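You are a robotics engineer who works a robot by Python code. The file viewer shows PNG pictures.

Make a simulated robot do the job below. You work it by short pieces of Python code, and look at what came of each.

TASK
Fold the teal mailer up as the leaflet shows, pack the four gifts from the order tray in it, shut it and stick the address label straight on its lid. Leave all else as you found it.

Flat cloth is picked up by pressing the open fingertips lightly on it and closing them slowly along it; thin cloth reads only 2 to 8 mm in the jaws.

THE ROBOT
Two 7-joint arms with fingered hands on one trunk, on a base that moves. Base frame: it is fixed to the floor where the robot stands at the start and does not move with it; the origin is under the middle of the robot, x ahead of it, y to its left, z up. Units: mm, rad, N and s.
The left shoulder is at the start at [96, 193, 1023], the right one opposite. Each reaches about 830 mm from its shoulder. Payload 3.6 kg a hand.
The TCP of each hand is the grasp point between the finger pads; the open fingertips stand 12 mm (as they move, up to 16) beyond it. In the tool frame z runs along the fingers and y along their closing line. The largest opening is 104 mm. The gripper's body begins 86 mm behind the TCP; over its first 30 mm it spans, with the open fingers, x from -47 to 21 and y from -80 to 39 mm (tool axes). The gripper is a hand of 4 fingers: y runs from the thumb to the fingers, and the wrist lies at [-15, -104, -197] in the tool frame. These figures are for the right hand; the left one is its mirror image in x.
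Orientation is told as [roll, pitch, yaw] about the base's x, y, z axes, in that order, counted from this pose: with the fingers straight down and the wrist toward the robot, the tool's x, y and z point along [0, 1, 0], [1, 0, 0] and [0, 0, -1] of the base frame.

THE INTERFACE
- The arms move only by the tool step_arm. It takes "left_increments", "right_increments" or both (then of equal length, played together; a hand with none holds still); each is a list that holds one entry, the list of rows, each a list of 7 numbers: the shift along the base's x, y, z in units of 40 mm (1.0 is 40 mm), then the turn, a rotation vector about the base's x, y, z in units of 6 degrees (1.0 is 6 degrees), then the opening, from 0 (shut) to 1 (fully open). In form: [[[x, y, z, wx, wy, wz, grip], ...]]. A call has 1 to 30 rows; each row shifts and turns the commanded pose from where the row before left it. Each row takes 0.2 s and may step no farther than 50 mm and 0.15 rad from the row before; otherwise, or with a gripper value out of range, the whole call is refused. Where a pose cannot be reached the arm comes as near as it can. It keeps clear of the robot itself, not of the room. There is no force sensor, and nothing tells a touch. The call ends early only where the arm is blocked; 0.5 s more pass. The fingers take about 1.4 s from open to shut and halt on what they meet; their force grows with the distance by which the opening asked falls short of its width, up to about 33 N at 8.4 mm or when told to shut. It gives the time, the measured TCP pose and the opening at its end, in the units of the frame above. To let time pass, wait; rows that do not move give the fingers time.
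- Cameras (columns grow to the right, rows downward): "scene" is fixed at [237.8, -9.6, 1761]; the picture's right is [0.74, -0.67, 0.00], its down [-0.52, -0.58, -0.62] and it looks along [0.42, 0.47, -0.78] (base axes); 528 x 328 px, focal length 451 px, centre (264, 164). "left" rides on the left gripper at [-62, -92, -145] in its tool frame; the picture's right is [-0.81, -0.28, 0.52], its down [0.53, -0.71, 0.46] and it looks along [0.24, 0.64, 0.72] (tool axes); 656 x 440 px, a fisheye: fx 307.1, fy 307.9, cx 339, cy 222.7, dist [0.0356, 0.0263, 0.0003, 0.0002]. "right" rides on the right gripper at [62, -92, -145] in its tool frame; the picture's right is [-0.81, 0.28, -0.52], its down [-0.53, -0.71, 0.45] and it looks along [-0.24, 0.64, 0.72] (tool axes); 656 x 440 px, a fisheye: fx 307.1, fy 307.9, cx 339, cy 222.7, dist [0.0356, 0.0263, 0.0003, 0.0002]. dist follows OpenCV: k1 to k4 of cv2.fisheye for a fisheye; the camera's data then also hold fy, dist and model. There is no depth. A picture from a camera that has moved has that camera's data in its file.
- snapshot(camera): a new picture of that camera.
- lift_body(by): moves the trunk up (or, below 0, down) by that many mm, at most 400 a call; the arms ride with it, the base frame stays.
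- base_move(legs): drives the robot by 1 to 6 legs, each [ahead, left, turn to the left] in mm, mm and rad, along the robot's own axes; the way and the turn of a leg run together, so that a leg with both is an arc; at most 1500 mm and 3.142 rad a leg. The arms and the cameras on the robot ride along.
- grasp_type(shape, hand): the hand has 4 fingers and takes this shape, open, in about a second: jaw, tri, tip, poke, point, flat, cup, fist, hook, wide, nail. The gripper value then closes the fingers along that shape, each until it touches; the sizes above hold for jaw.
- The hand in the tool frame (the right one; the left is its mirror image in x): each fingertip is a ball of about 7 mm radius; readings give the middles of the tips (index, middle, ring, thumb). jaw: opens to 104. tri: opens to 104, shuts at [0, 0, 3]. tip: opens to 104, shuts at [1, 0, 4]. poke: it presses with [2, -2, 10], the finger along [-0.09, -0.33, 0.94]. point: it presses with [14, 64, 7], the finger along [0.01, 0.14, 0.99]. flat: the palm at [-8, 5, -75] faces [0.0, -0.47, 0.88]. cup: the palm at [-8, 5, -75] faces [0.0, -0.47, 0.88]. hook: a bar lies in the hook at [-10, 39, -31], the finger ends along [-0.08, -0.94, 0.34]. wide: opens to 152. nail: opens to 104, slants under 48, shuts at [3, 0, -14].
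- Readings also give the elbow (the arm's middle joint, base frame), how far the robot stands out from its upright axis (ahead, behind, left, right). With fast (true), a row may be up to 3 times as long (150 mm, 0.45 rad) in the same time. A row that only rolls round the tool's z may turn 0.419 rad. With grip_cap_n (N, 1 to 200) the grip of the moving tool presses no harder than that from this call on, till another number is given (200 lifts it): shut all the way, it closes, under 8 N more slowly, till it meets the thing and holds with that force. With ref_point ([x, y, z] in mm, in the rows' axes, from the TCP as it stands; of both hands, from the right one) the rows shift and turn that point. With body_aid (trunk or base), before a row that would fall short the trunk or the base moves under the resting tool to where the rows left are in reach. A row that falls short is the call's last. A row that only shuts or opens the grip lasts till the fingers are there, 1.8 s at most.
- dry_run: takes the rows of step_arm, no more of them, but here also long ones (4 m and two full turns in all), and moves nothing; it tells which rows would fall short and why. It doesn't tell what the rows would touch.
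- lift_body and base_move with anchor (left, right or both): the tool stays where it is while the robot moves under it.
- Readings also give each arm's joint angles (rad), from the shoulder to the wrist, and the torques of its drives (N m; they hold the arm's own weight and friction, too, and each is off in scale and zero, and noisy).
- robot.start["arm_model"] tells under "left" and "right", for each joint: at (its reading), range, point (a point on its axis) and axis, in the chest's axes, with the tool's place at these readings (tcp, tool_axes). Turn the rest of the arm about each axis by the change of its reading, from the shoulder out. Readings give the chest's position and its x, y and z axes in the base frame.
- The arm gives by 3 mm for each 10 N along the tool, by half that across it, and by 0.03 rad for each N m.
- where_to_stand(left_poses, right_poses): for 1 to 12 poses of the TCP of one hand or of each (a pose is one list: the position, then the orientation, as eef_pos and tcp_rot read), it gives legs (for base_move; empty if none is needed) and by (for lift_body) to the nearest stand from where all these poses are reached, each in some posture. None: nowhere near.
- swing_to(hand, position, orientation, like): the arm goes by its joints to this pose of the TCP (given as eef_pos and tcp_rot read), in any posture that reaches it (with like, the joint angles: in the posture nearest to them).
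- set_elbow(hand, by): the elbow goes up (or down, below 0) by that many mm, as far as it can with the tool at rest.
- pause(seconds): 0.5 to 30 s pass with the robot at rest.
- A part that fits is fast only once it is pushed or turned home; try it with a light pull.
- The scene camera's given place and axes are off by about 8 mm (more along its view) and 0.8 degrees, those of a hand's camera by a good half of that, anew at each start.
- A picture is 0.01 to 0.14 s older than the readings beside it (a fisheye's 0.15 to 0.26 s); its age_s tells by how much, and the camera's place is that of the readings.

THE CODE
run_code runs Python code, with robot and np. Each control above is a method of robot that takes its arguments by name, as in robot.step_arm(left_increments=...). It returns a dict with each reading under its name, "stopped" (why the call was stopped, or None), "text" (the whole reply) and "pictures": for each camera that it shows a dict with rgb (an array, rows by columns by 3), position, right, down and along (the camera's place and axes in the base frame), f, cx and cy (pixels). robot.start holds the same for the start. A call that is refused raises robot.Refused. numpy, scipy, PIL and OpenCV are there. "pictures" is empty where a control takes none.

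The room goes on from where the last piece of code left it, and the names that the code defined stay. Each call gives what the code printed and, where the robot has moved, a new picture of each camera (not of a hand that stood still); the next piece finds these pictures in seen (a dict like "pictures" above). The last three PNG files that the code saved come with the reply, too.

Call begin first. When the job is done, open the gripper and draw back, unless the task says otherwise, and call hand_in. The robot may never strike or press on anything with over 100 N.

Request:
begin()

```text
The code runs in /workdir/runs/start0.
clock: 0.0
left_eef_pos: [349.1, 465.6, 1060.0]
left_tcp_rot: [0.0, 0.001, -0.001]
left_width: 103.7
left_shape: jaw
left_fingertips: [[-5.5, 57.5, 3.2], [11.3, 58.9, 3.7], [28.0, 60.5, 0.0], [0.2, -58.6, 0.9]]
left_joint angles: [0.552, 1.431, 1.148, 1.888, 1.599, -1.99, 0.208]
left_joint torques: [2.71, 14.7, 3.04, -0.63, -0.18, 0.6, -0.01]
left_elbow: [103.1, 504.2, 1003.0]
right_eef_pos: [417.6, 49.6, 1021.1]
right_tcp_rot: [0.0, 0.0, -0.002]
right_width: 103.3
right_shape: jaw
right_fingertips: [[6.2, 58.6, 2.9], [-10.9, 58.9, 4.1], [-27.3, 59.8, -0.2], [-0.8, -59.1, 1.9]]
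right_joint angles: [2.522, 0.199, -1.161, 2.011, 1.398, -2.011, 1.705]
right_joint torques: [10.78, 1.6, 5.37, -2.5, -0.41, -0.15, 0.06]
right_elbow: [388.2, -230.7, 1130.4]
trunk travel left (down, up): [-250.0, 286.0]
robot x, y, heading: [-3.5, -0.5, 0.003]
stands out: [493.0, 292.0, 577.0, 297.0]
chest position: [80.4, 0.2, 1034.2]
chest axes: [[0.8012, 0.0, -0.5984], [0.0, 1.0, 0.0], [0.5984, 0.0, 0.8012]]
at 0 s; pictures: scene, right, left
```

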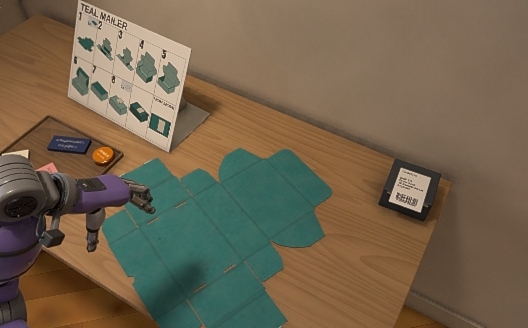

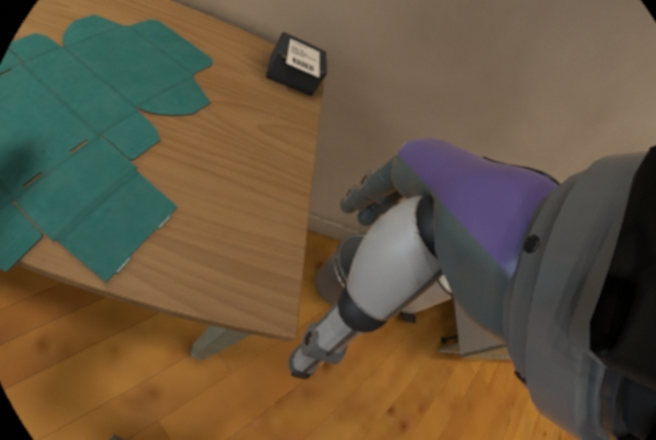

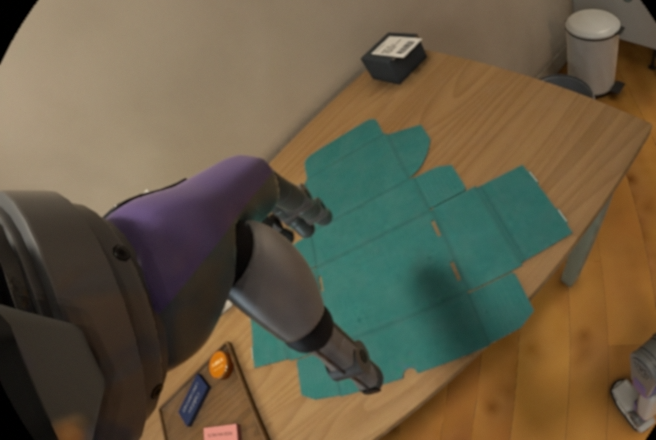

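```python
from PIL import Image
import json
print(robot.start.keys())
for k,v in robot.start['pictures'].items():
    print(k,{a:(b if a!='rgb' else b.shape) for a,b in v.items()})
print(robot.start['arm_model'])
sc=robot.start['pictures']['scene']['rgb']
Image.fromarray(sc).resize((528*3,328*3),Image.LANCZOS).save('sc.png')
Image.fromarray(sc[0:160,55:205]).resize((150*7,160*7),Image.LANCZOS).save('leaf.png')
```

```text
dict_keys(['stopped', 'text', 'clock', 'left_eef_pos', 'left_tcp_rot', 'left_width', 'left_shape', 'left_fingertips', 'left_joint angles', 'left_joint torques', 'left_elbow', 'right_eef_pos', 'right_tcp_rot', 'right_width', 'right_shape', 'right_fingertips', 'right_joint angles', 'right_joint torques', 'right_elbow', 'trunk travel left (down, up)', 'robot x, y, heading', 'stands out', 'chest position', 'chest axes', 'pictures', 'arm_model'])
scene {'position': array([ 237.8,   -9.6, 1761. ]), 'right': array([ 0.7448, -0.6673,  0.    ]), 'down': array([-0.5212, -0.5817, -0.6245]), 'along': array([ 0.4167,  0.4651, -0.781 ]), 'f': 450.6, 'cx': 264.0, 'cy': 164.0, 'age_s': 0.076, 'rgb': (328, 528, 3)}
right {'position': array([ 325.7,  113.4, 1166.2]), 'right': array([ 0.2735, -0.8119,  0.5159]), 'down': array([-0.7146, -0.5305, -0.456 ]), 'along': array([ 0.6439, -0.244 , -0.7252]), 'f': 307.1, 'cx': 339.0, 'cy': 222.7, 'fy': 307.9, 'dist': array([0.0356, 0.0263, 0.0003, 0.0002]), 'model': 'fisheye', 'age_s': 0.193, 'rgb': (440, 656, 3)}
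left {'position': array([ 258.3,  402.4, 1203.9]), 'right': array([-0.2752, -0.8105, -0.5171]), 'down': array([-0.7125,  0.533 , -0.4563]), 'along': array([ 0.6454,  0.2429, -0.7242]), 'f': 307.1, 'cx': 339.0, 'cy': 222.7, 'fy': 307.9, 'dist': array([0.0356, 0.0263, 0.0003, 0.0002]), 'model': 'fisheye', 'age_s': 0.204, 'rgb': (440, 656, 3)}
{'left': {'at': [0.5517, 1.43047, 1.14843, 1.88827, 1.59855, -1.99037, 0.20752], 'range': [[-1.15192, 2.96706], [-0.40143, 2.56563], [-2.56563, 2.56563], [0.03491, 2.51327], [-2.86234, 2.86234], [-2.00713, 2.00713], [-3.00197, 3.00197]], 'point': [[20.0, 124.6, 0.0], [20.0, 192.6, 0.0], [26.9, 285.3, -11.1], [39.3, 505.3, -8.5], [27.2, 516.5, 86.8], [-0.4, 479.8, 277.1], [52.4, 479.7, 261.7]], 'axis': [[0.0, -1.0, 0.0], [0.8516, 0.0, 0.5241], [-0.0733, -0.9902, 0.1191], [0.9895, -0.0573, 0.1323], [0.1409, 0.1878, -0.972], [-0.0583, -0.9786, -0.1976], [-0.96, 0.0007, 0.28]], 'slides': [False, False, False, False, False, False, False], 'tcp': [201.3, 464.6, 181.5], 'tool_axes': [[0.0006, 1.0, -0.0003], [0.8014, -0.0003, 0.5982], [0.5982, -0.0006, -0.8014]]}, 'right': {'at': [2.5227, 0.19967, -1.15995, 2.01097, 1.39766, -2.00992, 1.70501], 'range': [[-1.15192, 2.96706], [-0.40143, 2.56563], [-2.56563, 2.56563], [0.03491, 2.51327], [-2.86234, 2.86234], [-2.00713, 2.00713], [-3.00197, 3.00197]], 'point': [[20.0, -124.6, 0.0], [20.0, -192.6, 0.0], [73.2, -211.2, 74.7], [191.0, -228.3, 260.2], [162.6, -139.6, 286.3], [76.2, 36.1, 286.9], [129.0, 36.1, 271.5]], 'axis': [[0.0, -1.0, 0.0], [0.8146, 0.0, -0.5801], [0.5686, -0.1983, 0.7984], [-0.7927, -0.3914, 0.4673], [-0.4412, 0.8974, 0.0033], [0.2778, 0.1331, 0.9514], [0.9599, -0.0009, -0.2802]], 'slides': [False, False, False, False, False, False, False], 'tcp': [277.9, 50.9, 191.3], 'tool_axes':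 [[0.0011, 1.0, 0.0005], [0.8015, -0.0011, 0.598], [0.598, -0.0003, -0.8015]]}}
at 0 s; pictures: sc.png, leaf.png
```

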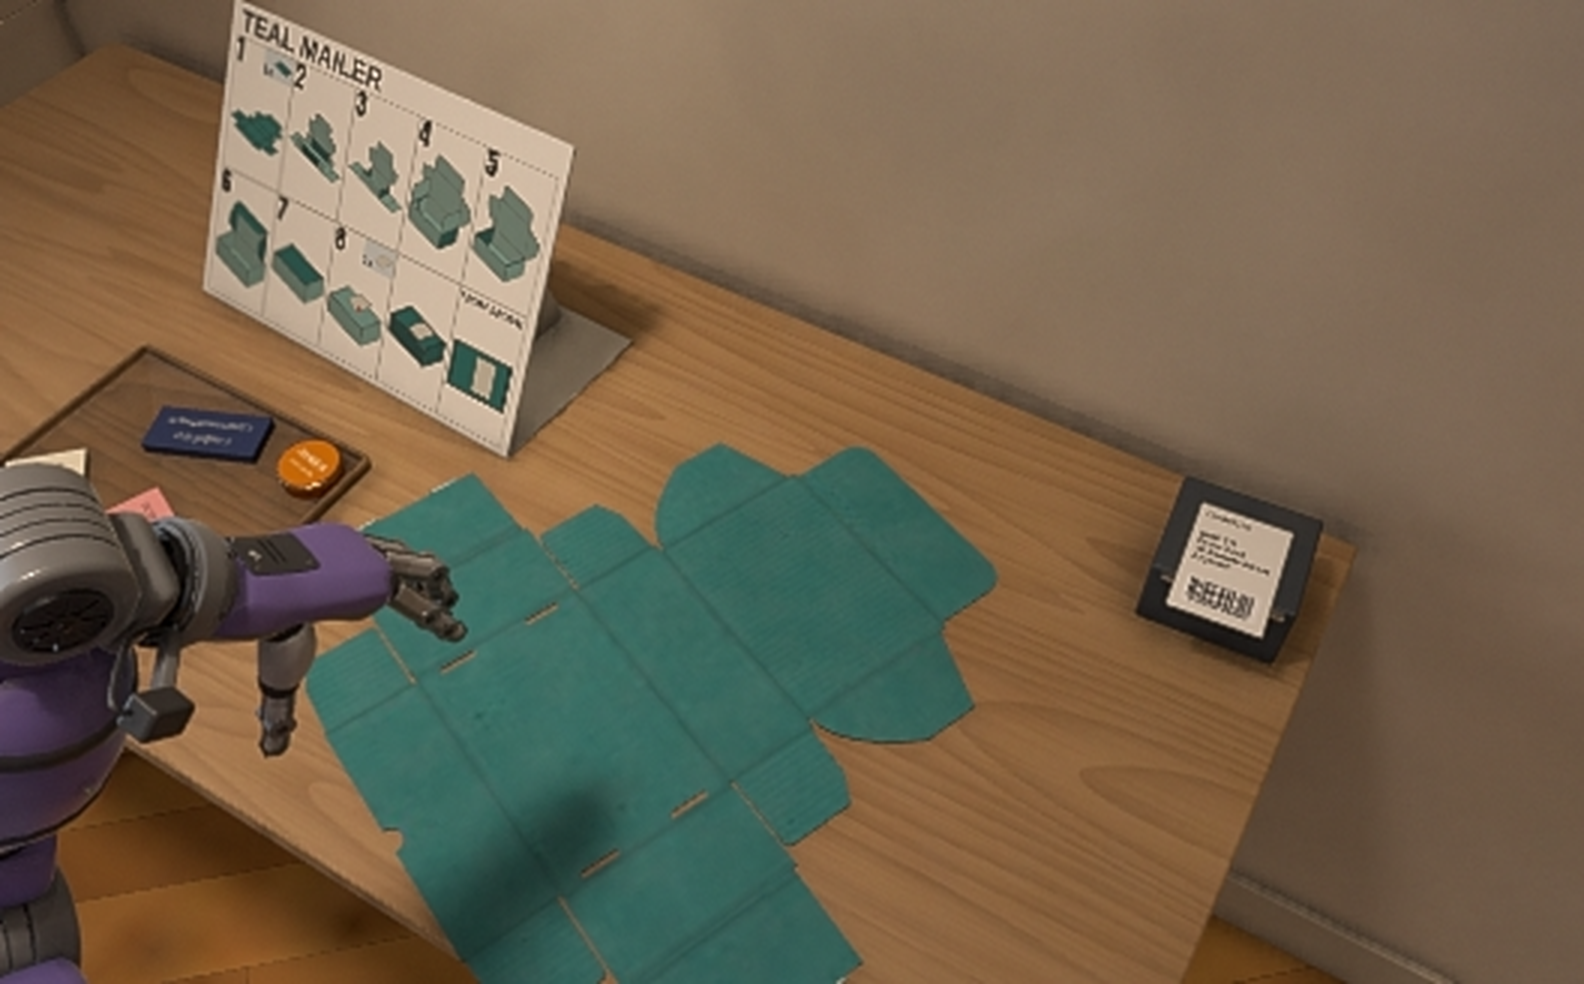

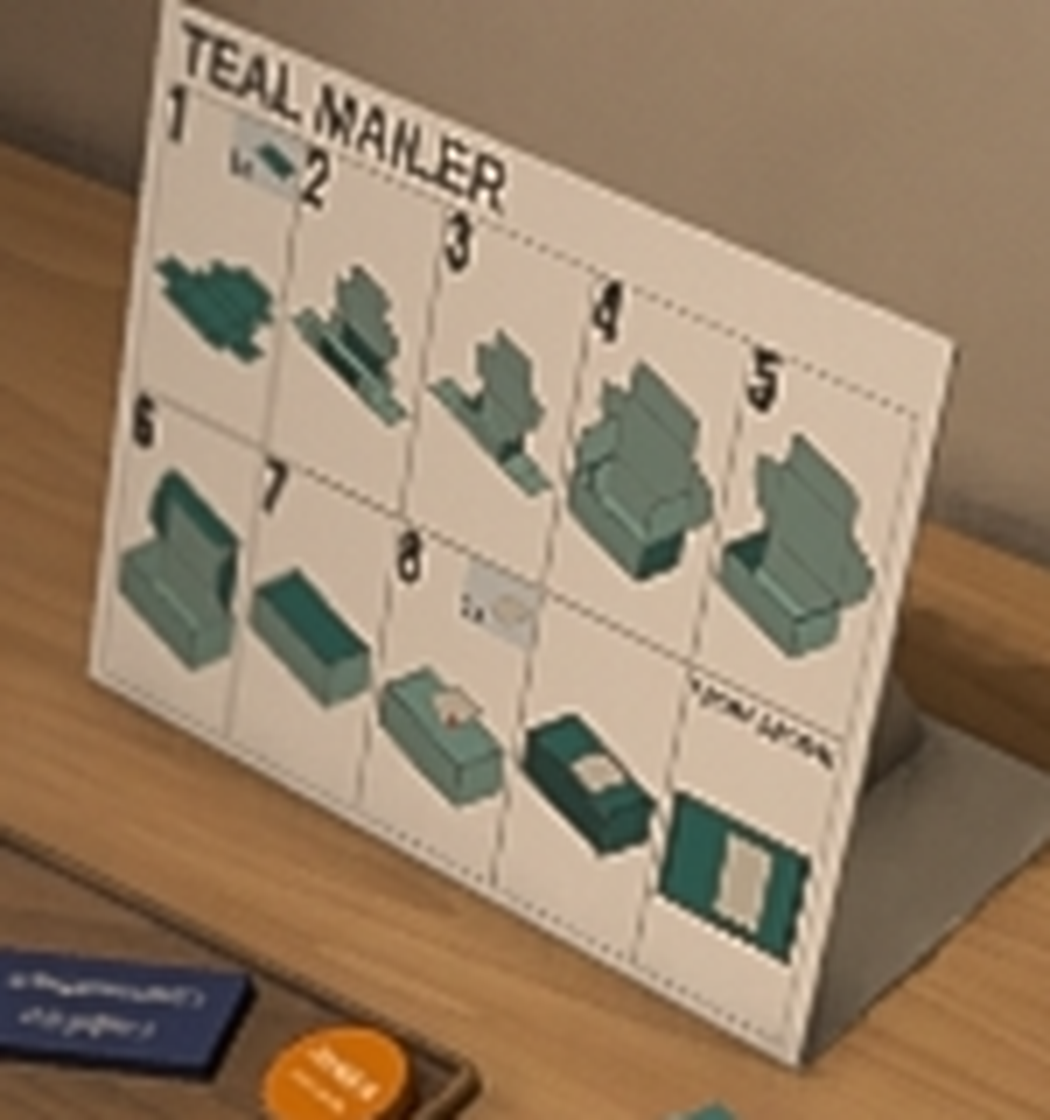

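```python
import cv2, numpy as np
from scipy.spatial.transform import Rotation as Rot
from PIL import Image, ImageDraw
np.set_printoptions(precision=1,suppress=True,linewidth=150)
R0=np.array([[0,1,0],[1,0,0],[0,0,-1.]]).T
def rpy2R(r): return Rot.from_euler('xyz',r).as_matrix()@R0
def R2rpy(R): return Rot.from_matrix(R@R0.T).as_euler('xyz')
def camR(c): 
    M=np.array([c['right'],c['down'],c['along']]).T
    u,s,vt=np.linalg.svd(M); return u@vt
def ray(c,u,v):
    if c.get('model')=='fisheye':
        x=(u-c['cx'])/c['f']; y=(v-c['cy'])/c['fy']; td=np.hypot(x,y); k=c['dist']; t=td
        for i in range(20):
            f=t*(1+k[0]*t**2+k[1]*t**4+k[2]*t**6+k[3]*t**8)-td
            t-=f/(1+3*k[0]*t**2+5*k[1]*t**4+7*k[2]*t**6+9*k[3]*t**8)
        d=np.array([x/max(td,1e-9)*np.sin(t),y/max(td,1e-9)*np.sin(t),np.cos(t)])
    else:
        d=np.array([(u-c['cx'])/c['f'],(v-c['cy'])/c['f'],1.]); d/=np.linalg.norm(d)
    return camR(c)@d
def proj(c,P):
    P=np.asarray(P,float); q=(P-c['position'])@camR(c)
    if c.get('model')=='fisheye':
        r=np.hypot(q[...,0],q[...,1]); t=np.arctan2(r,q[...,2]); k=c['dist']
        td=t*(1+k[0]*t**2+k[1]*t**4+k[2]*t**6+k[3]*t**8)
        s=td/np.maximum(r,1e-9)
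        return np.stack([c['cx']+c['f']*q[...,0]*s,c['cy']+c['fy']*q[...,1]*s],-1)
    z=np.maximum(q[...,2],1e-6)
    return np.stack([c['cx']+c['f']*q[...,0]/z,c['cy']+c['f']*q[...,1]/z],-1)
def onz(c,u,v,z):
    d=ray(c,u,v); return c['position']+d*(z-c['position'][2])/d[2]
def tri(obs):
    A=np.zeros((3,3));b=np.zeros(3)
    for c,u,v in obs:
        d=ray(c,u,v);M=np.eye(3)-np.outer(d,d);A+=M;b+=M@c['position']
    P=np.linalg.solve(A,b)
    return P,[float(np.round(np.linalg.norm(proj(c,P)-[u,v]),1)) for c,u,v in obs]
def ortho(c,z,x0,x1,y0,y1,s=1.0):
    xs=np.arange(x1,x0,-1/s); ys=np.arange(y1,y0,-1/s)
    X,Y=np.meshgrid(xs,ys,indexing='ij'); P=np.stack([X,Y,np.full_like(X,z)],-1)
    uv=proj(c,P).astype(np.float32)
    return cv2.remap(c['rgb'],uv[...,0],uv[...,1],cv2.INTER_CUBIC)
def gridimg(im,x0,x1,y0,y1,s,step=50):
    I=Image.fromarray(im);d=ImageDraw.Draw(I,'RGBA')
    for x in range(int(np.ceil(x0/step)*step),int(x1),step):
        d.line([(0,(x1-x)*s),(I.width,(x1-x)*s)],fill=(255,255,255,60)); d.text((2,(x1-x)*s),str(x),fill=(255,255,0,255))
    for y in range(int(np.ceil(y0/step)*step),int(y1),step):
        d.line([((y1-y)*s,0),((y1-y)*s,I.height)],fill=(255,255,255,60)); d.text(((y1-y)*s,2),str(y),fill=(255,255,0,255))
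    return I
S0=robot.start['pictures']
s,l,r=S0['scene'],S0['left'],S0['right']
print(tri([(s,1355/3,547/3),(l,427,49),(r,327,76)]))
print(tri([(s,973/3,707/3),(l,424,127),(r,210,103)]))
print(tri([(s,860/3,963/3),(l,523,166),(r,177,207)]))
print(tri([(s,690/3,803/3),(l,436,228),(r,79,146)]))
print(tri([(s,600/3,864/3),(l,457,271),(r,34,180)]))
print(tri([(l,651,127),(r,297,339)]))
```

```text
(array([1039.4,  157.7,  790.1]), [16.8, 18.1, 3.0])
(array([725.9, 300.6, 782.6]), [3.1, 2.2, 6.5])
(array([519.4, 216.1, 778.2]), [6.0, 3.6, 8.2])
(array([507.8, 392.7, 782.3]), [6.5, 3.8, 9.2])
(array([428.3, 401. , 778.6]), [8.0, 3.9, 10.4])
(array([463.3, -34. , 739. ]), [1.3, 1.6])
at 0 s; pictures: none, as the robot has not moved
```

```python
for n,c in (('s',s),('l',l),('r',r)):
    gridimg(ortho(c,770,200,1150,-200,1200,0.8),200,1150,-200,1200,0.8,100).save(f'o_{n}.png')
```

```text
at 0 s; pictures: o_s.png, o_l.png, o_r.png
```

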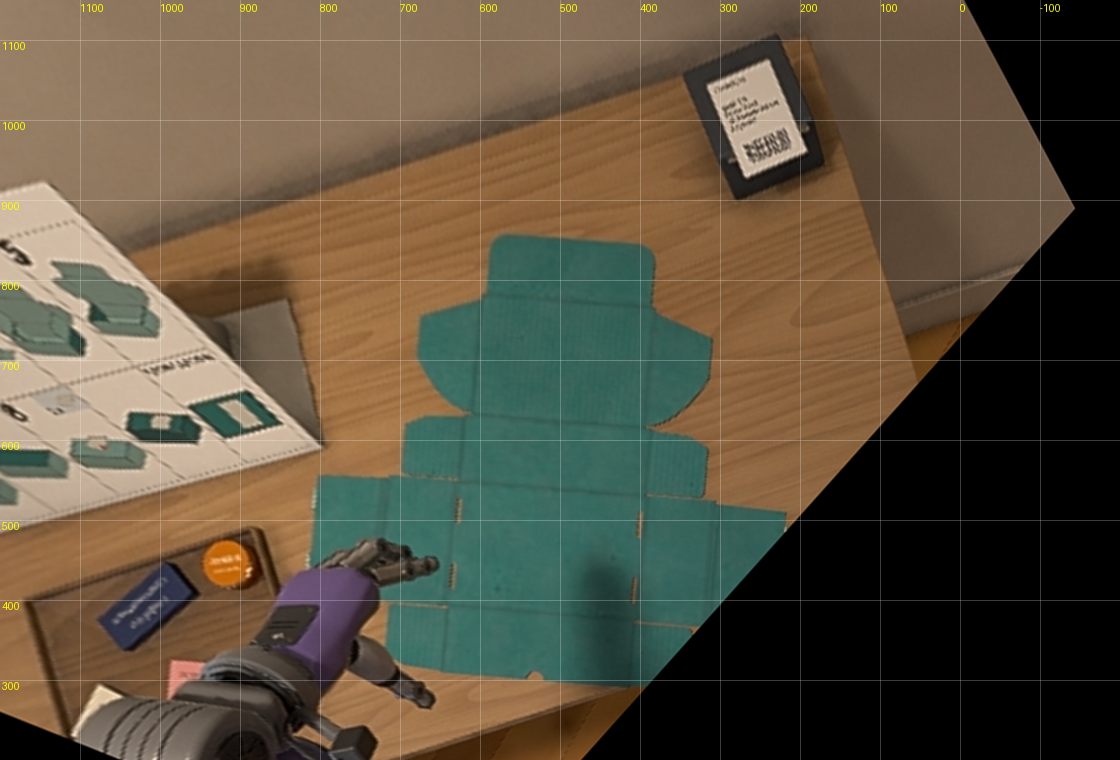

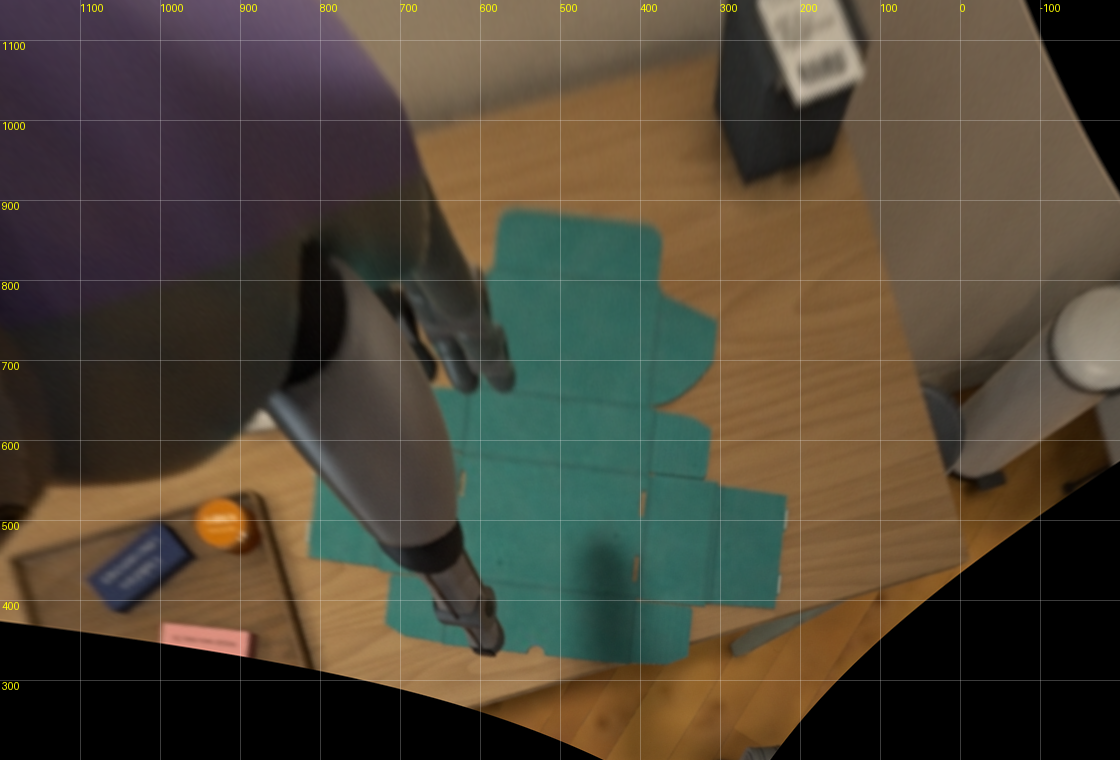

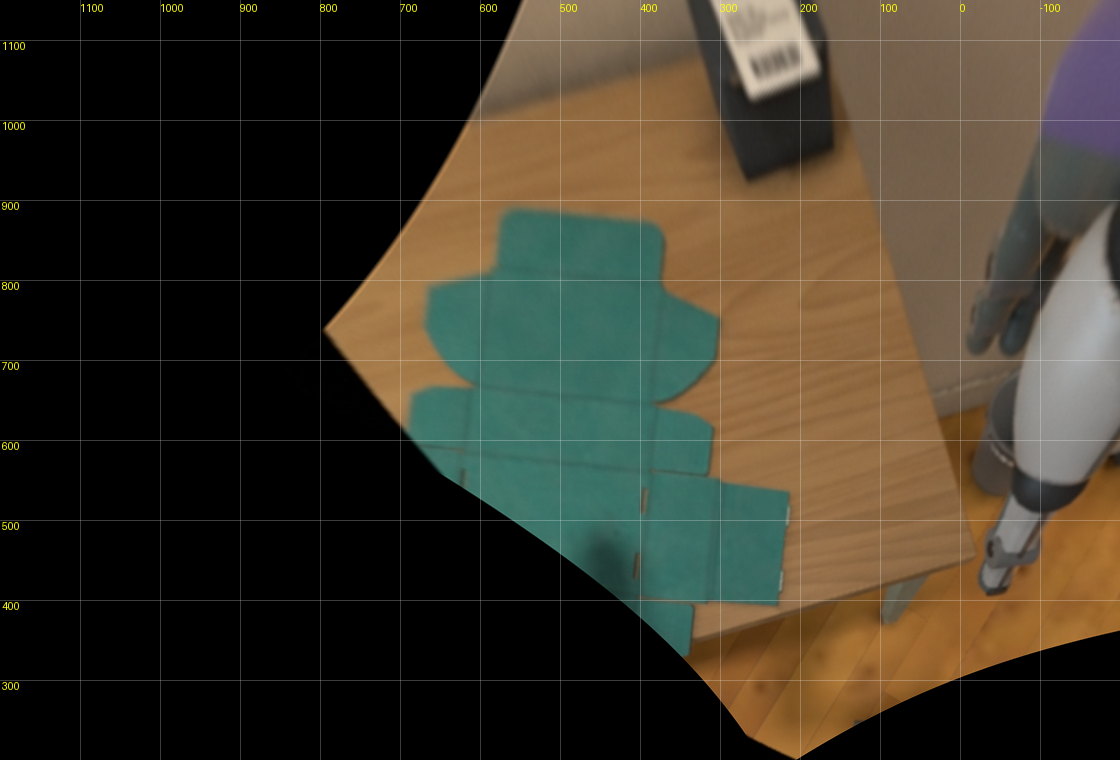

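```python
import time
ST=dict(robot.start)
PICS=dict(robot.start['pictures'])
def upd(r):
    for k,v in r.items():
        if k!='pictures': ST[k]=v
    for k,v in (r.get('pictures') or {}).items(): PICS[k]=v
    if r.get('stopped'): print('STOPPED:',r['stopped'])
    return r
def pose(h): return np.array(ST[h+'_eef_pos'],float), rpy2R(ST[h+'_tcp_rot'])
def show():
    for h in ('left','right'):
        print(h,np.round(ST[h+'_eef_pos'],1),[round(float(np.degrees(a)),1) for a in ST[h+'_tcp_rot']],'w',ST[h+'_width'],ST[h+'_shape'],'q',[round(a,2) for a in ST[h+'_joint angles']],'el',ST[h+'_elbow'])
    print('base',ST['robot x, y, heading'],'chest',ST['chest position'],'trunk',ST['trunk travel left (down, up)'],'t',ST['clock'])
r=upd(robot.lift_body(by=200))
print(r['text'])
```

```text
clock: 3.1
left_eef_pos: [350.9, 465.2, 1258.1]
left_tcp_rot: [-0.002, 0.009, 0.0]
left_width: 103.7
left_shape: jaw
left_fingertips: [[-5.5, 57.5, 3.2], [11.3, 58.9, 3.7], [28.0, 60.5, 0.0], [0.2, -58.6, 0.9]]
left_joint angles: [0.642, 1.504, 0.716, 1.803, 1.583, -1.881, 0.199]
left_joint torques: [4.24, 14.12, 4.23, -0.39, -0.06, 0.52, 0.01]
left_elbow: [79.9, 504.6, 1220.6]
right_eef_pos: [419.1, 50.9, 1220.4]
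right_tcp_rot: [-0.003, 0.003, -0.002]
right_width: 103.3
right_shape: jaw
right_fingertips: [[6.2, 58.6, 2.9], [-10.9, 58.9, 4.1], [-27.3, 59.8, -0.2], [-0.8, -59.1, 1.9]]
right_joint angles: [2.236, 0.197, -1.141, 1.899, 1.292, -2.005, 1.557]
right_joint torques: [12.03, 1.22, 5.86, -2.29, -0.33, -0.12, 0.07]
right_elbow: [356.1, -227.7, 1307.7]
trunk travel left (down, up): [-450.0, 86.0]
robot x, y, heading: [-3.5, -0.5, 0.003]
stands out: [494.0, 260.0, 576.0, 293.0]
chest position: [41.4, -0.3, 1226.6]
chest axes: [[0.9168, 0.0, -0.3994], [0.0, 1.0, -0.0001], [0.3994, 0.0, 0.9168]]
at 3 s; pictures: scene, right, left
```

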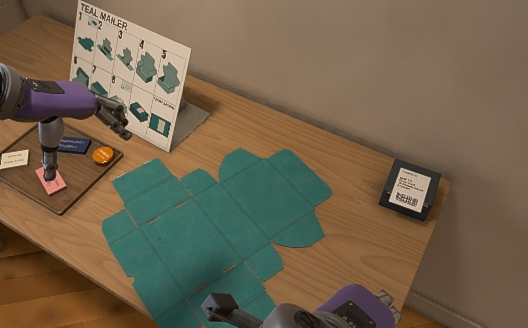

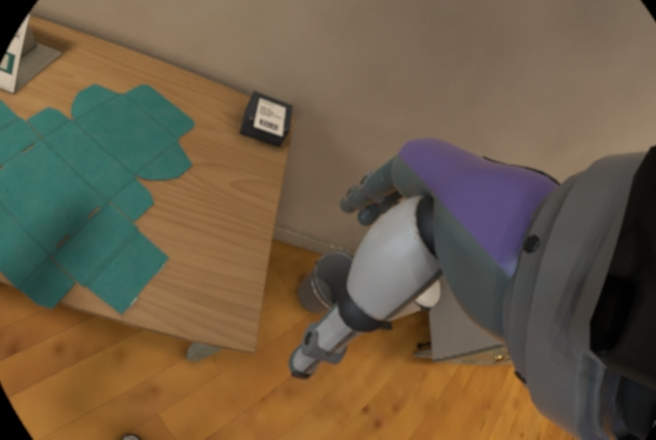

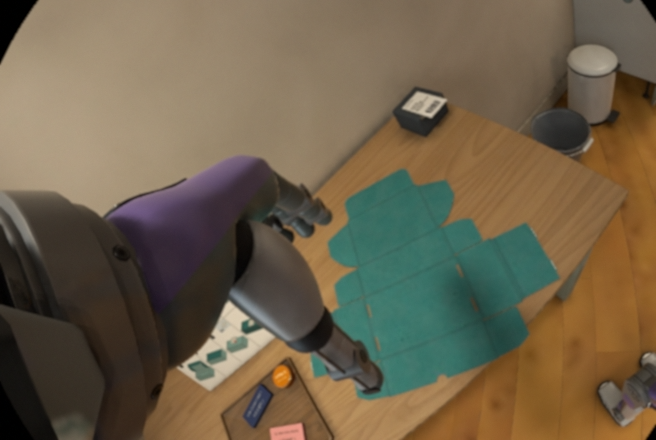

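```python
LOG=[]   # all pictures kept for calibration
LOG.append(('start',dict(robot.start['pictures']),dict(robot.start)))
LOG.append(('lift',dict(seen),dict(ST)))
GR={'left':1.0,'right':1.0}
def rows_between(p0,Ra,p1,Rb,g0,g1,step=30,astep=0.12,n=None):
    dp=np.asarray(p1,float)-p0; rv=Rot.from_matrix(Rb@Ra.T).as_rotvec()
    if n is None: n=max(1,int(np.ceil(max(np.linalg.norm(dp)/step,np.linalg.norm(rv)/astep))))
    return [list(dp/n/40)+list(np.degrees(rv)/n/6)+[float(g0+(g1-g0)*(i+1)/n)] for i in range(n)]
def send(L=None,Rr=None,**kw):
    n=max(len(L or []),len(Rr or []))
    if L: L=L+[[0,0,0,0,0,0,L[-1][6]]]*(n-len(L))
    if Rr: Rr=Rr+[[0,0,0,0,0,0,Rr[-1][6]]]*(n-len(Rr))
    for i in range(0,n,30):
        a={}
        if L: a['left_increments']=[[[float(x) for x in row] for row in L[i:i+30]]]
        if Rr: a['right_increments']=[[[float(x) for x in row] for row in Rr[i:i+30]]]
        r=upd(robot.step_arm(**a,**kw))
        if r.get('stopped'): break
    if L: GR['left']=L[-1][6]
    if Rr: GR['right']=Rr[-1][6]
    return r
def path_rows(h,wps,step=30,astep=0.12):
    p,R=pose(h); g=GR[h]; rows=[]
    for w in wps:
        p1=np.asarray(w[0],float); R1=R if (len(w)<2 or w[1] is None) else w[1]; g1=g if (len(w)<3 or w[2] is None) else w[2]
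        rows+=rows_between(p,R,p1,R1,g,g1,step,astep); p,R,g=p1,R1,g1
    return rows
def go(h,p,R=None,g=None,step=30,astep=0.12,**kw):
    return gop(h,[(p,R,g)],step,astep,**kw)
def gop(h,wps,step=30,astep=0.12,**kw):
    rows=path_rows(h,wps,step,astep)
    r=send(rows if h=='left' else None,rows if h=='right' else None,**kw)
    p,R=pose(h); Rt=[w[1] for w in wps if len(w)>1 and w[1] is not None]
    print(h,'at',p,'err',p-np.asarray(wps[-1][0]),'aerr',round(np.degrees(Rot.from_matrix(R@Rt[-1].T).magnitude()),1) if Rt else '','w',ST[h+'_width'])
    return r
def dry(h,wps):
    rows=path_rows(h,wps,1000,3)
    r=robot.dry_run(**{h+'_increments':[[[float(x) for x in row] for row in rows]]}); return r['text']
def D(r,p,y): return rpy2R(np.radians([r,p,y]))
print(dry('left',[([250,650,1200],D(0,0,70))]))
print(dry('left',[([250,650,1200],D(0,-20,60))]))
```

```text
every row is in reach
left fingertips at the last pose, as now bent (base frame): [[274.0, 702.0, 1199.0], [259.0, 709.0, 1198.0], [243.0, 715.0, 1202.0], [229.0, 594.0, 1199.0]]
every row is in reach
left fingertips at the last pose, as now bent (base frame): [[282.0, 694.0, 1219.0], [268.0, 704.0, 1218.0], [253.0, 712.0, 1222.0], [222.0, 602.0, 1179.0]]
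at 3 s; pictures: scene
```

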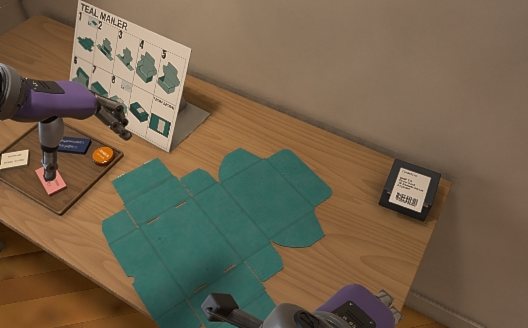

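```python
r=go('left',[250,650,1200],D(0,0,80))
LOG.append(('l1',dict(r['pictures']),dict(ST)))
show()
```

```text
left at [ 249.   649.6 1202.7] err [-1.  -0.4  2.7] aerr 0.4 w 103.7
left [ 249.   649.6 1202.7] [0.0, -0.4, 80.1] w 103.7 jaw q [-0.61, 1.31, 1.77, 1.76, 0.85, -2.02, 0.9] el [7.8, 503.2, 1202.4]
right [ 417.1   51.  1222.4] [-0.2, 0.1, -0.1] w 103.3 jaw q [2.21, 0.2, -1.14, 1.91, 1.28, -2.0, 1.56] el [356.7, -229.1, 1309.4]
base [-3.5, -0.5, 0.003] chest [37.5, 1.0, 1232.3] trunk [-450.0, 86.0] t 5.9
at 6 s; pictures: scene, left
```

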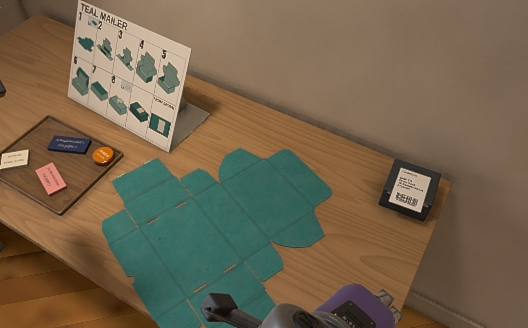

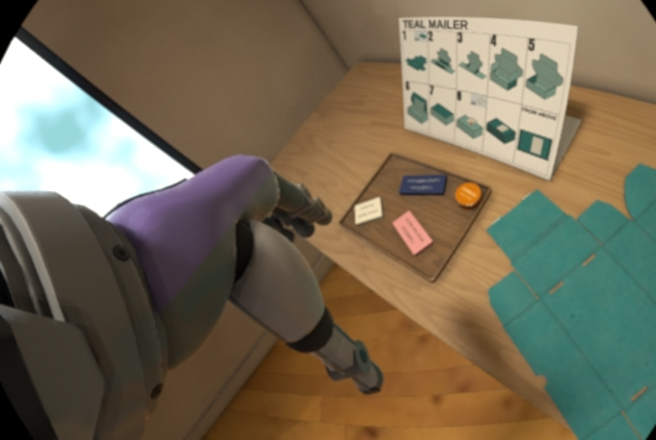

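```python
c=PICS['left']
for uv in [(205,432),(275,340),(325,275)]: print('wall',onz(c,*uv,0))
for uv in [(350,66),(275,165),(335,260),(450,340),(560,420)]: print('table',onz(c,*uv,768))
for uv in [(404,128),(551,179)]: print('leaflet',onz(c,*uv,768))
for uv in [(391,154),(491,188),(433,280),(341,222)]: print('tray',onz(c,*uv,778))
gridimg(ortho(c,768,0,1000,200,1500,0.8),0,1000,200,1500,0.8,100).save('o_l.png')
```

```text
wall [ 544.2 2037.2    0. ]
wall [ 893.  1367.7    0. ]
wall [1087.   976.9    0. ]
table [1167.2  329.6  768. ]
table [954.7 662.1 768. ]
table [575.4 581.9 768. ]
table [352.7 459.  768. ]
table [192.9 379.5 768. ]
leaflet [770.6 335.  768. ]
leaflet [479.8 198.1 768. ]
tray [714.7 390.8 778. ]
tray [521.8 287.  778. ]
tray [441.4 440.8 778. ]
tray [636.6 541.  778. ]
at 6 s; pictures: o_l.png
```

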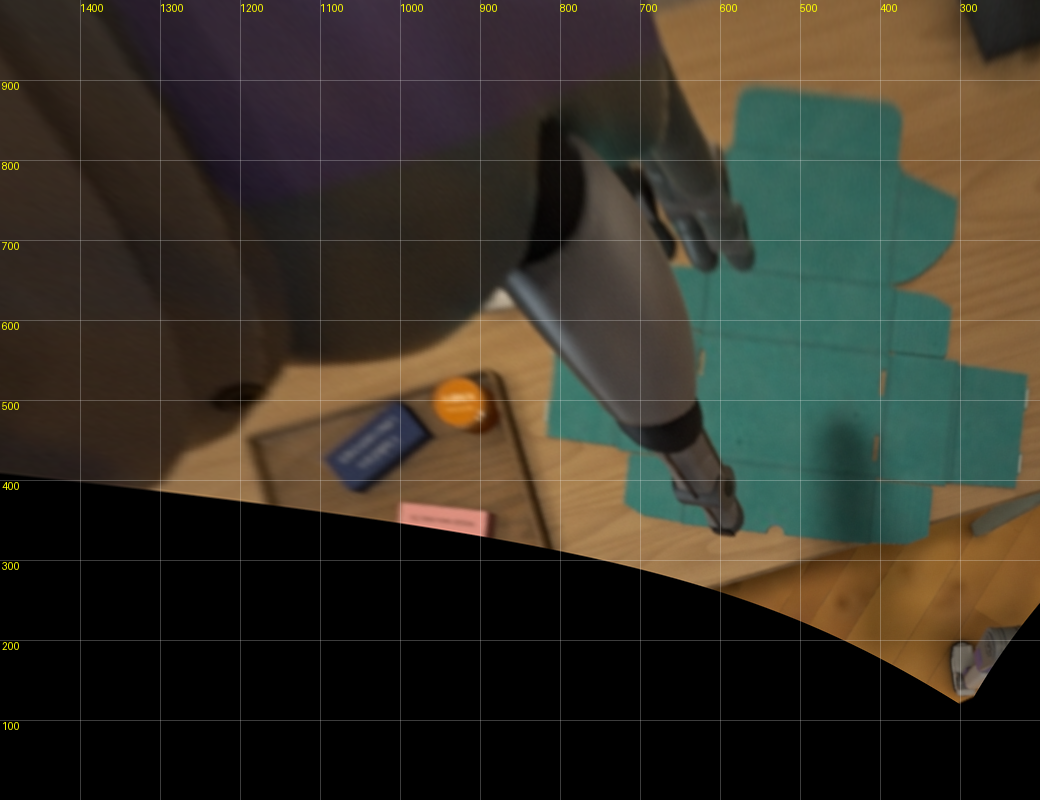

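```python
def snap(*cams,tag=''):
    out={}
    for cam in cams:
        r=robot.snapshot(camera=cam); out[cam]=r['pictures'][cam]; PICS[cam]=out[cam]
    LOG.append((tag,out,dict(ST)))
    return out[cams[0]] if len(cams)==1 else [out[c] for c in cams]
LOG.pop()
c,s=snap('left','scene',tag='l1')
for uv in [(205,432),(275,340),(325,275)]: print('wall',onz(c,*uv,0))
for uv in [(350,66),(275,165),(335,260),(450,340),(560,420)]: print('table',onz(c,*uv,768))
for uv in [(404,128),(551,179)]: print('leaflet',onz(c,*uv,768))
for uv in [(391,154),(491,188),(433,280),(341,222)]: print('tray',onz(c,*uv,778))
gridimg(ortho(c,768,0,1000,200,1500,0.8),0,1000,200,1500,0.8,100).save('o_l.png')
```

```text
wall [-1454.4  1189.2     0. ]
wall [-650.6 1448.5    0. ]
wall [-181.2 1589.6    0. ]
table [ 602.7 1748.   768. ]
table [ 110.9 1537.2  768. ]
table [ 131.2 1011.5  768. ]
table [242.3 689.4 768. ]
table [310.1 462.3 768. ]
leaflet [ 501.9 1214.8  768. ]
leaflet [614.1 797.3 768. ]
tray [ 415.8 1156.5  778. ]
tray [508.3 874.9 778. ]
tray [286.3 803.4 778. ]
tray [ 198.4 1086.4  778. ]
at 6 s; pictures: o_l.png
```

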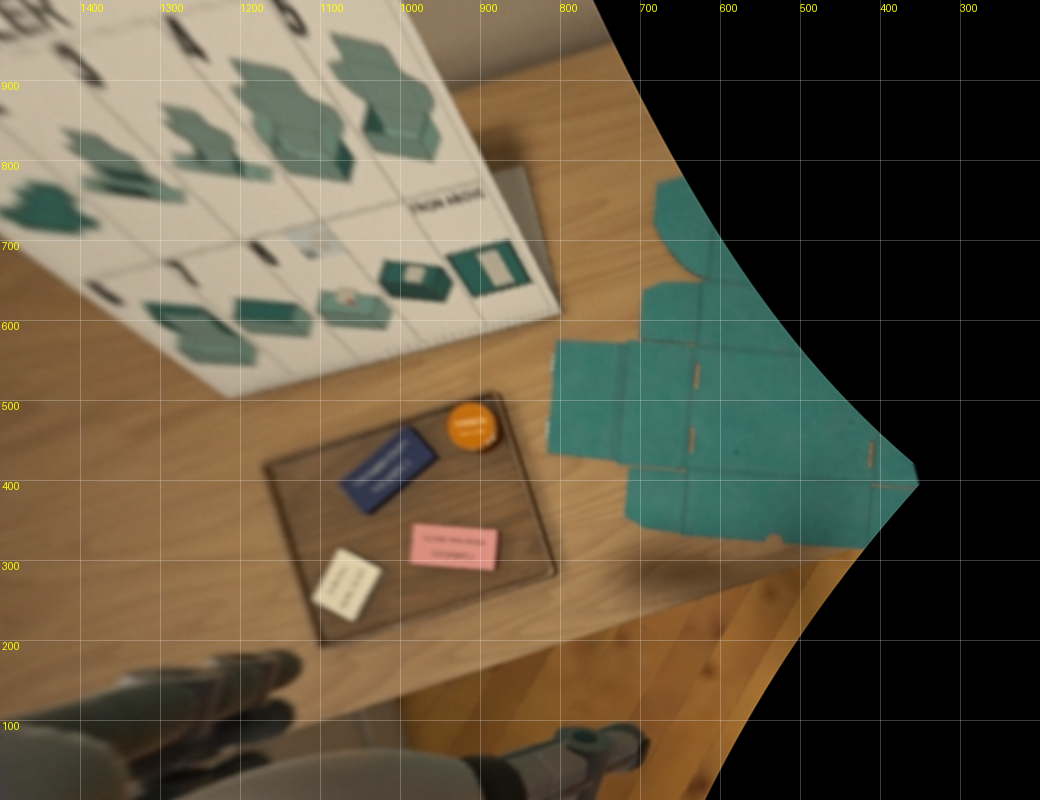

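```python
def base_to(x,y,th,**kw):
    bx,by,bt=ST['robot x, y, heading']
    dx,dy=x-bx,y-by
    a=np.cos(bt)*dx+np.sin(bt)*dy; l=-np.sin(bt)*dx+np.cos(bt)*dy
    legs=[]
    if np.hypot(a,l)>2: legs.append([float(a),float(l),0.0])
    if abs(th-bt)>0.004: legs.append([0.0,0.0,float(th-bt)])
    r=upd(robot.base_move(legs=legs,**kw)); print('base',ST['robot x, y, heading'],ST['stands out']); return r
base_to(-100,450,0.1)
show()
```

```text
base [-97.0, 450.7, 0.107] [493.0, 260.0, 728.0, 293.0]
left [  82.9 1124.6 1203.6] [0.1, -0.6, 86.1] w 103.7 jaw q [-0.61, 1.32, 1.77, 1.76, 0.85, -2.02, 0.89] el [-141.0, 950.7, 1203.0]
right [ 312.4  546.6 1221.2] [-0.2, 0.0, 5.9] w 103.3 jaw q [2.21, 0.2, -1.14, 1.91, 1.28, -2.0, 1.56] el [280.4, 264.1, 1309.5]
base [-97.0, 450.7, 0.107] chest [-60.0, 455.9, 1231.4] trunk [-453.0, 83.0] t 11.3
at 11 s; pictures: scene, right, left
```

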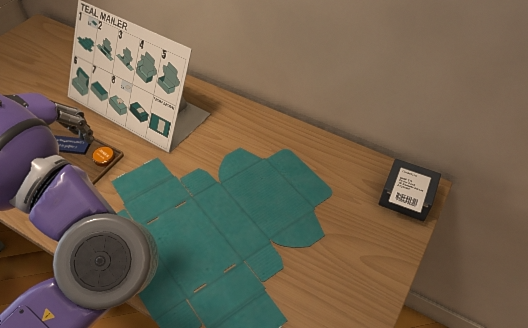

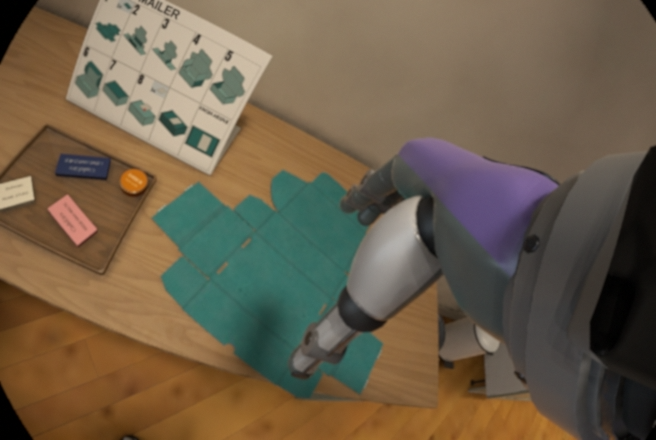

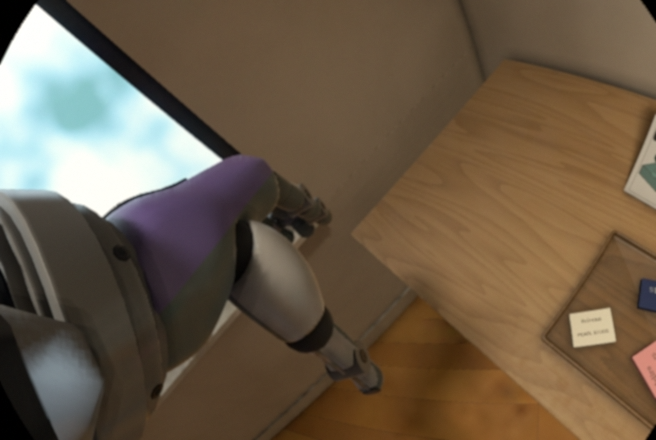

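```python
snap('left','right','scene',tag='b1')
CAMT={}
for h in ('left','right'):
    p,R=pose(h); c=PICS[h]
    CAMT[h]=(R.T@(c['position']-p),R.T@camR(c))
    print(h,CAMT[h][0],np.round(CAMT[h][1].T*1000))
def camat(h,p,R):
    c=dict(PICS[h]); c['position']=np.asarray(p)+R@CAMT[h][0]; M=R@CAMT[h][1]
    c['right'],c['down'],c['along']=M[:,0],M[:,1],M[:,2]; return c
LEAF=np.array([[502,1215,768],[614,797,768],[680,815,1060],[568,1233,1060]],float)
for p,R in [([330,1020,1000],D(0,-25,55)),([330,1050,980],D(0,-30,60)),([330,1050,950],D(0,-30,55))]:
    c=camat('left',p,R); print(c['position'],proj(c,LEAF).round().tolist()); print(dry('left',[(p,R)]))
```

```text
left [ -61.4  -91.  -145.4] [[-811. -275.  516.]
 [ 532. -713.  457.]
 [ 243.  645.  724.]]
right [  63.1  -92.  -146.3] [[-812.  277. -514.]
 [-532. -714.  455.]
 [-241.  643.  727.]]
[ 297.7  866.8 1093.3] [[431.0, 264.0], [750.0, 239.0], [708.0, -79.0], [349.0, 91.0]]
every row is in reach
left fingertips at the last pose, as now bent (base frame): [[365.0, 1061.0, 1022.0], [352.0, 1071.0, 1021.0], [338.0, 1081.0, 1025.0], [299.0, 977.0, 973.0]]
[ 307.4  888.  1060.4] [[460.0, 269.0], [833.0, 252.0], [777.0, -133.0], [378.0, 77.0]]
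every row is in reach
left fingertips at the last pose, as now bent (base frame): [[360.0, 1092.0, 1006.0], [346.0, 1101.0, 1006.0], [331.0, 1109.0, 1010.0], [304.0, 1007.0, 949.0]]
[ 293.4  890.6 1030.4] [[439.0, 260.0], [807.0, 208.0], [714.0, -151.0], [350.0, 70.0]]
every row is in reach
left fingertips at the last pose, as now bent (base frame): [[364.0, 1089.0, 976.0], [351.0, 1100.0, 976.0], [336.0, 1109.0, 980.0], [300.0, 1009.0, 919.0]]
at 11 s; pictures: scene
```

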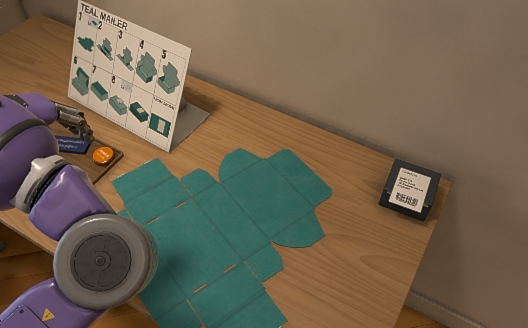

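```python
for p,R in [([380,1050,1040],D(0,-50,40)),([380,1030,1020],D(0,-55,35))]:
    c=camat('left',p,R); print(c['position'],proj(c,LEAF).round().tolist()); print(dry('left',[(p,R)]))
go('left',[380,1030,1020],D(0,-55,35))
c=snap('left',tag='leaf1')
def vcam(c,target,f=700,W=1100,H=800,up=(0,0,1)):
    z=np.asarray(target,float)-c['position']; z/=np.linalg.norm(z)
    x=np.cross(z,up); x/=np.linalg.norm(x); y=np.cross(z,x)
    U,V=np.meshgrid(np.arange(W)-W/2,np.arange(H)-H/2)
    P=c['position']+100*(z+U[...,None]/f*x+V[...,None]/f*y)
    uv=proj(c,P).astype(np.float32)
    im=cv2.remap(c['rgb'],uv[...,0],uv[...,1],cv2.INTER_CUBIC)
    return dict(position=c['position'],right=x,down=y,along=z,f=f,cx=W/2,cy=H/2,rgb=im)
Image.fromarray(vcam(c,[590,1010,915],f=900,W=1400,H=1000)['rgb']).save('leaf.png')
```

```text
[ 289.3  893.7 1063.8] [[446.0, 410.0], [805.0, 307.0], [666.0, 22.0], [361.0, 222.0]]
every row is in reach
left fingertips at the last pose, as now bent (base frame): [[413.0, 1071.0, 1082.0], [404.0, 1085.0, 1083.0], [391.0, 1096.0, 1086.0], [351.0, 1027.0, 993.0]]
[ 274.9  881.4 1028.9] [[424.0, 425.0], [774.0, 300.0], [619.0, 43.0], [342.0, 238.0]]
every row is in reach
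left fingertips at the last pose, as now bent (base frame): [[412.0, 1045.0, 1066.0], [403.0, 1060.0, 1066.0], [391.0, 1073.0, 1069.0], [353.0, 1012.0, 970.0]]
left at [ 379.5 1029.8 1020.1] err [-0.5 -0.2  0.1] aerr 0.3 w 103.7
at 14 s; pictures: scene, left, leaf.png
```

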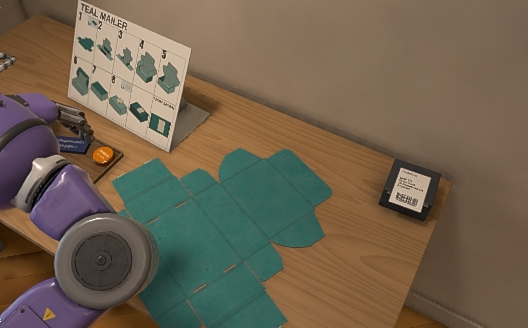

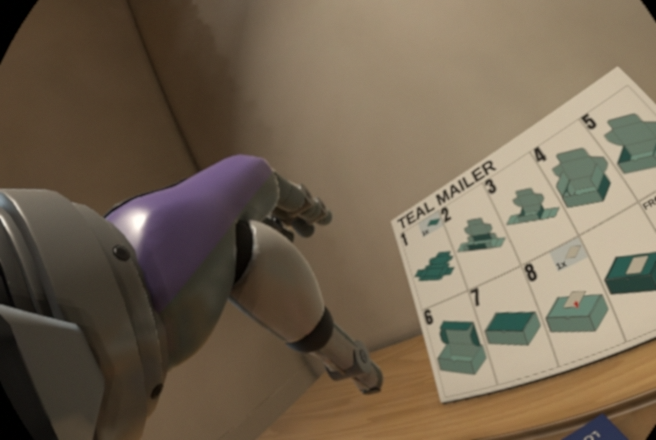

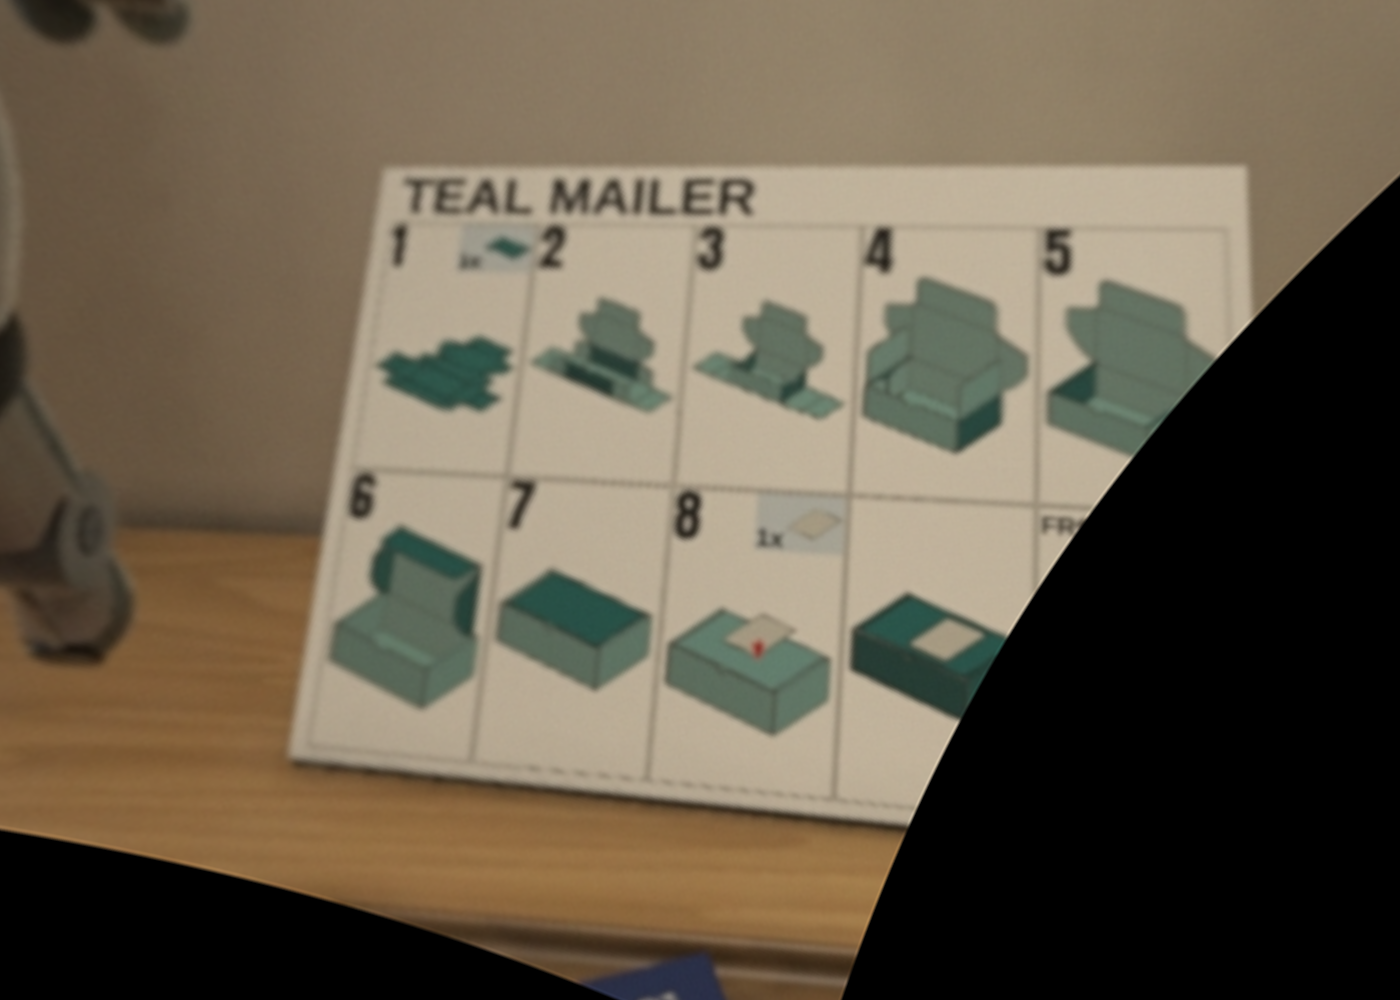

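```python
go('left',[430,960,1000],D(0,-42,22))
c=snap('left',tag='leaf2')
Image.fromarray(vcam(c,[590,960,900],f=900,W=1400,H=1000)['rgb']).save('leaf.png')
```

```text
left at [430.2 959.3 999.9] err [ 0.2 -0.7 -0.1] aerr 0.3 w 103.7
at 15 s; pictures: scene, left, leaf.png
```

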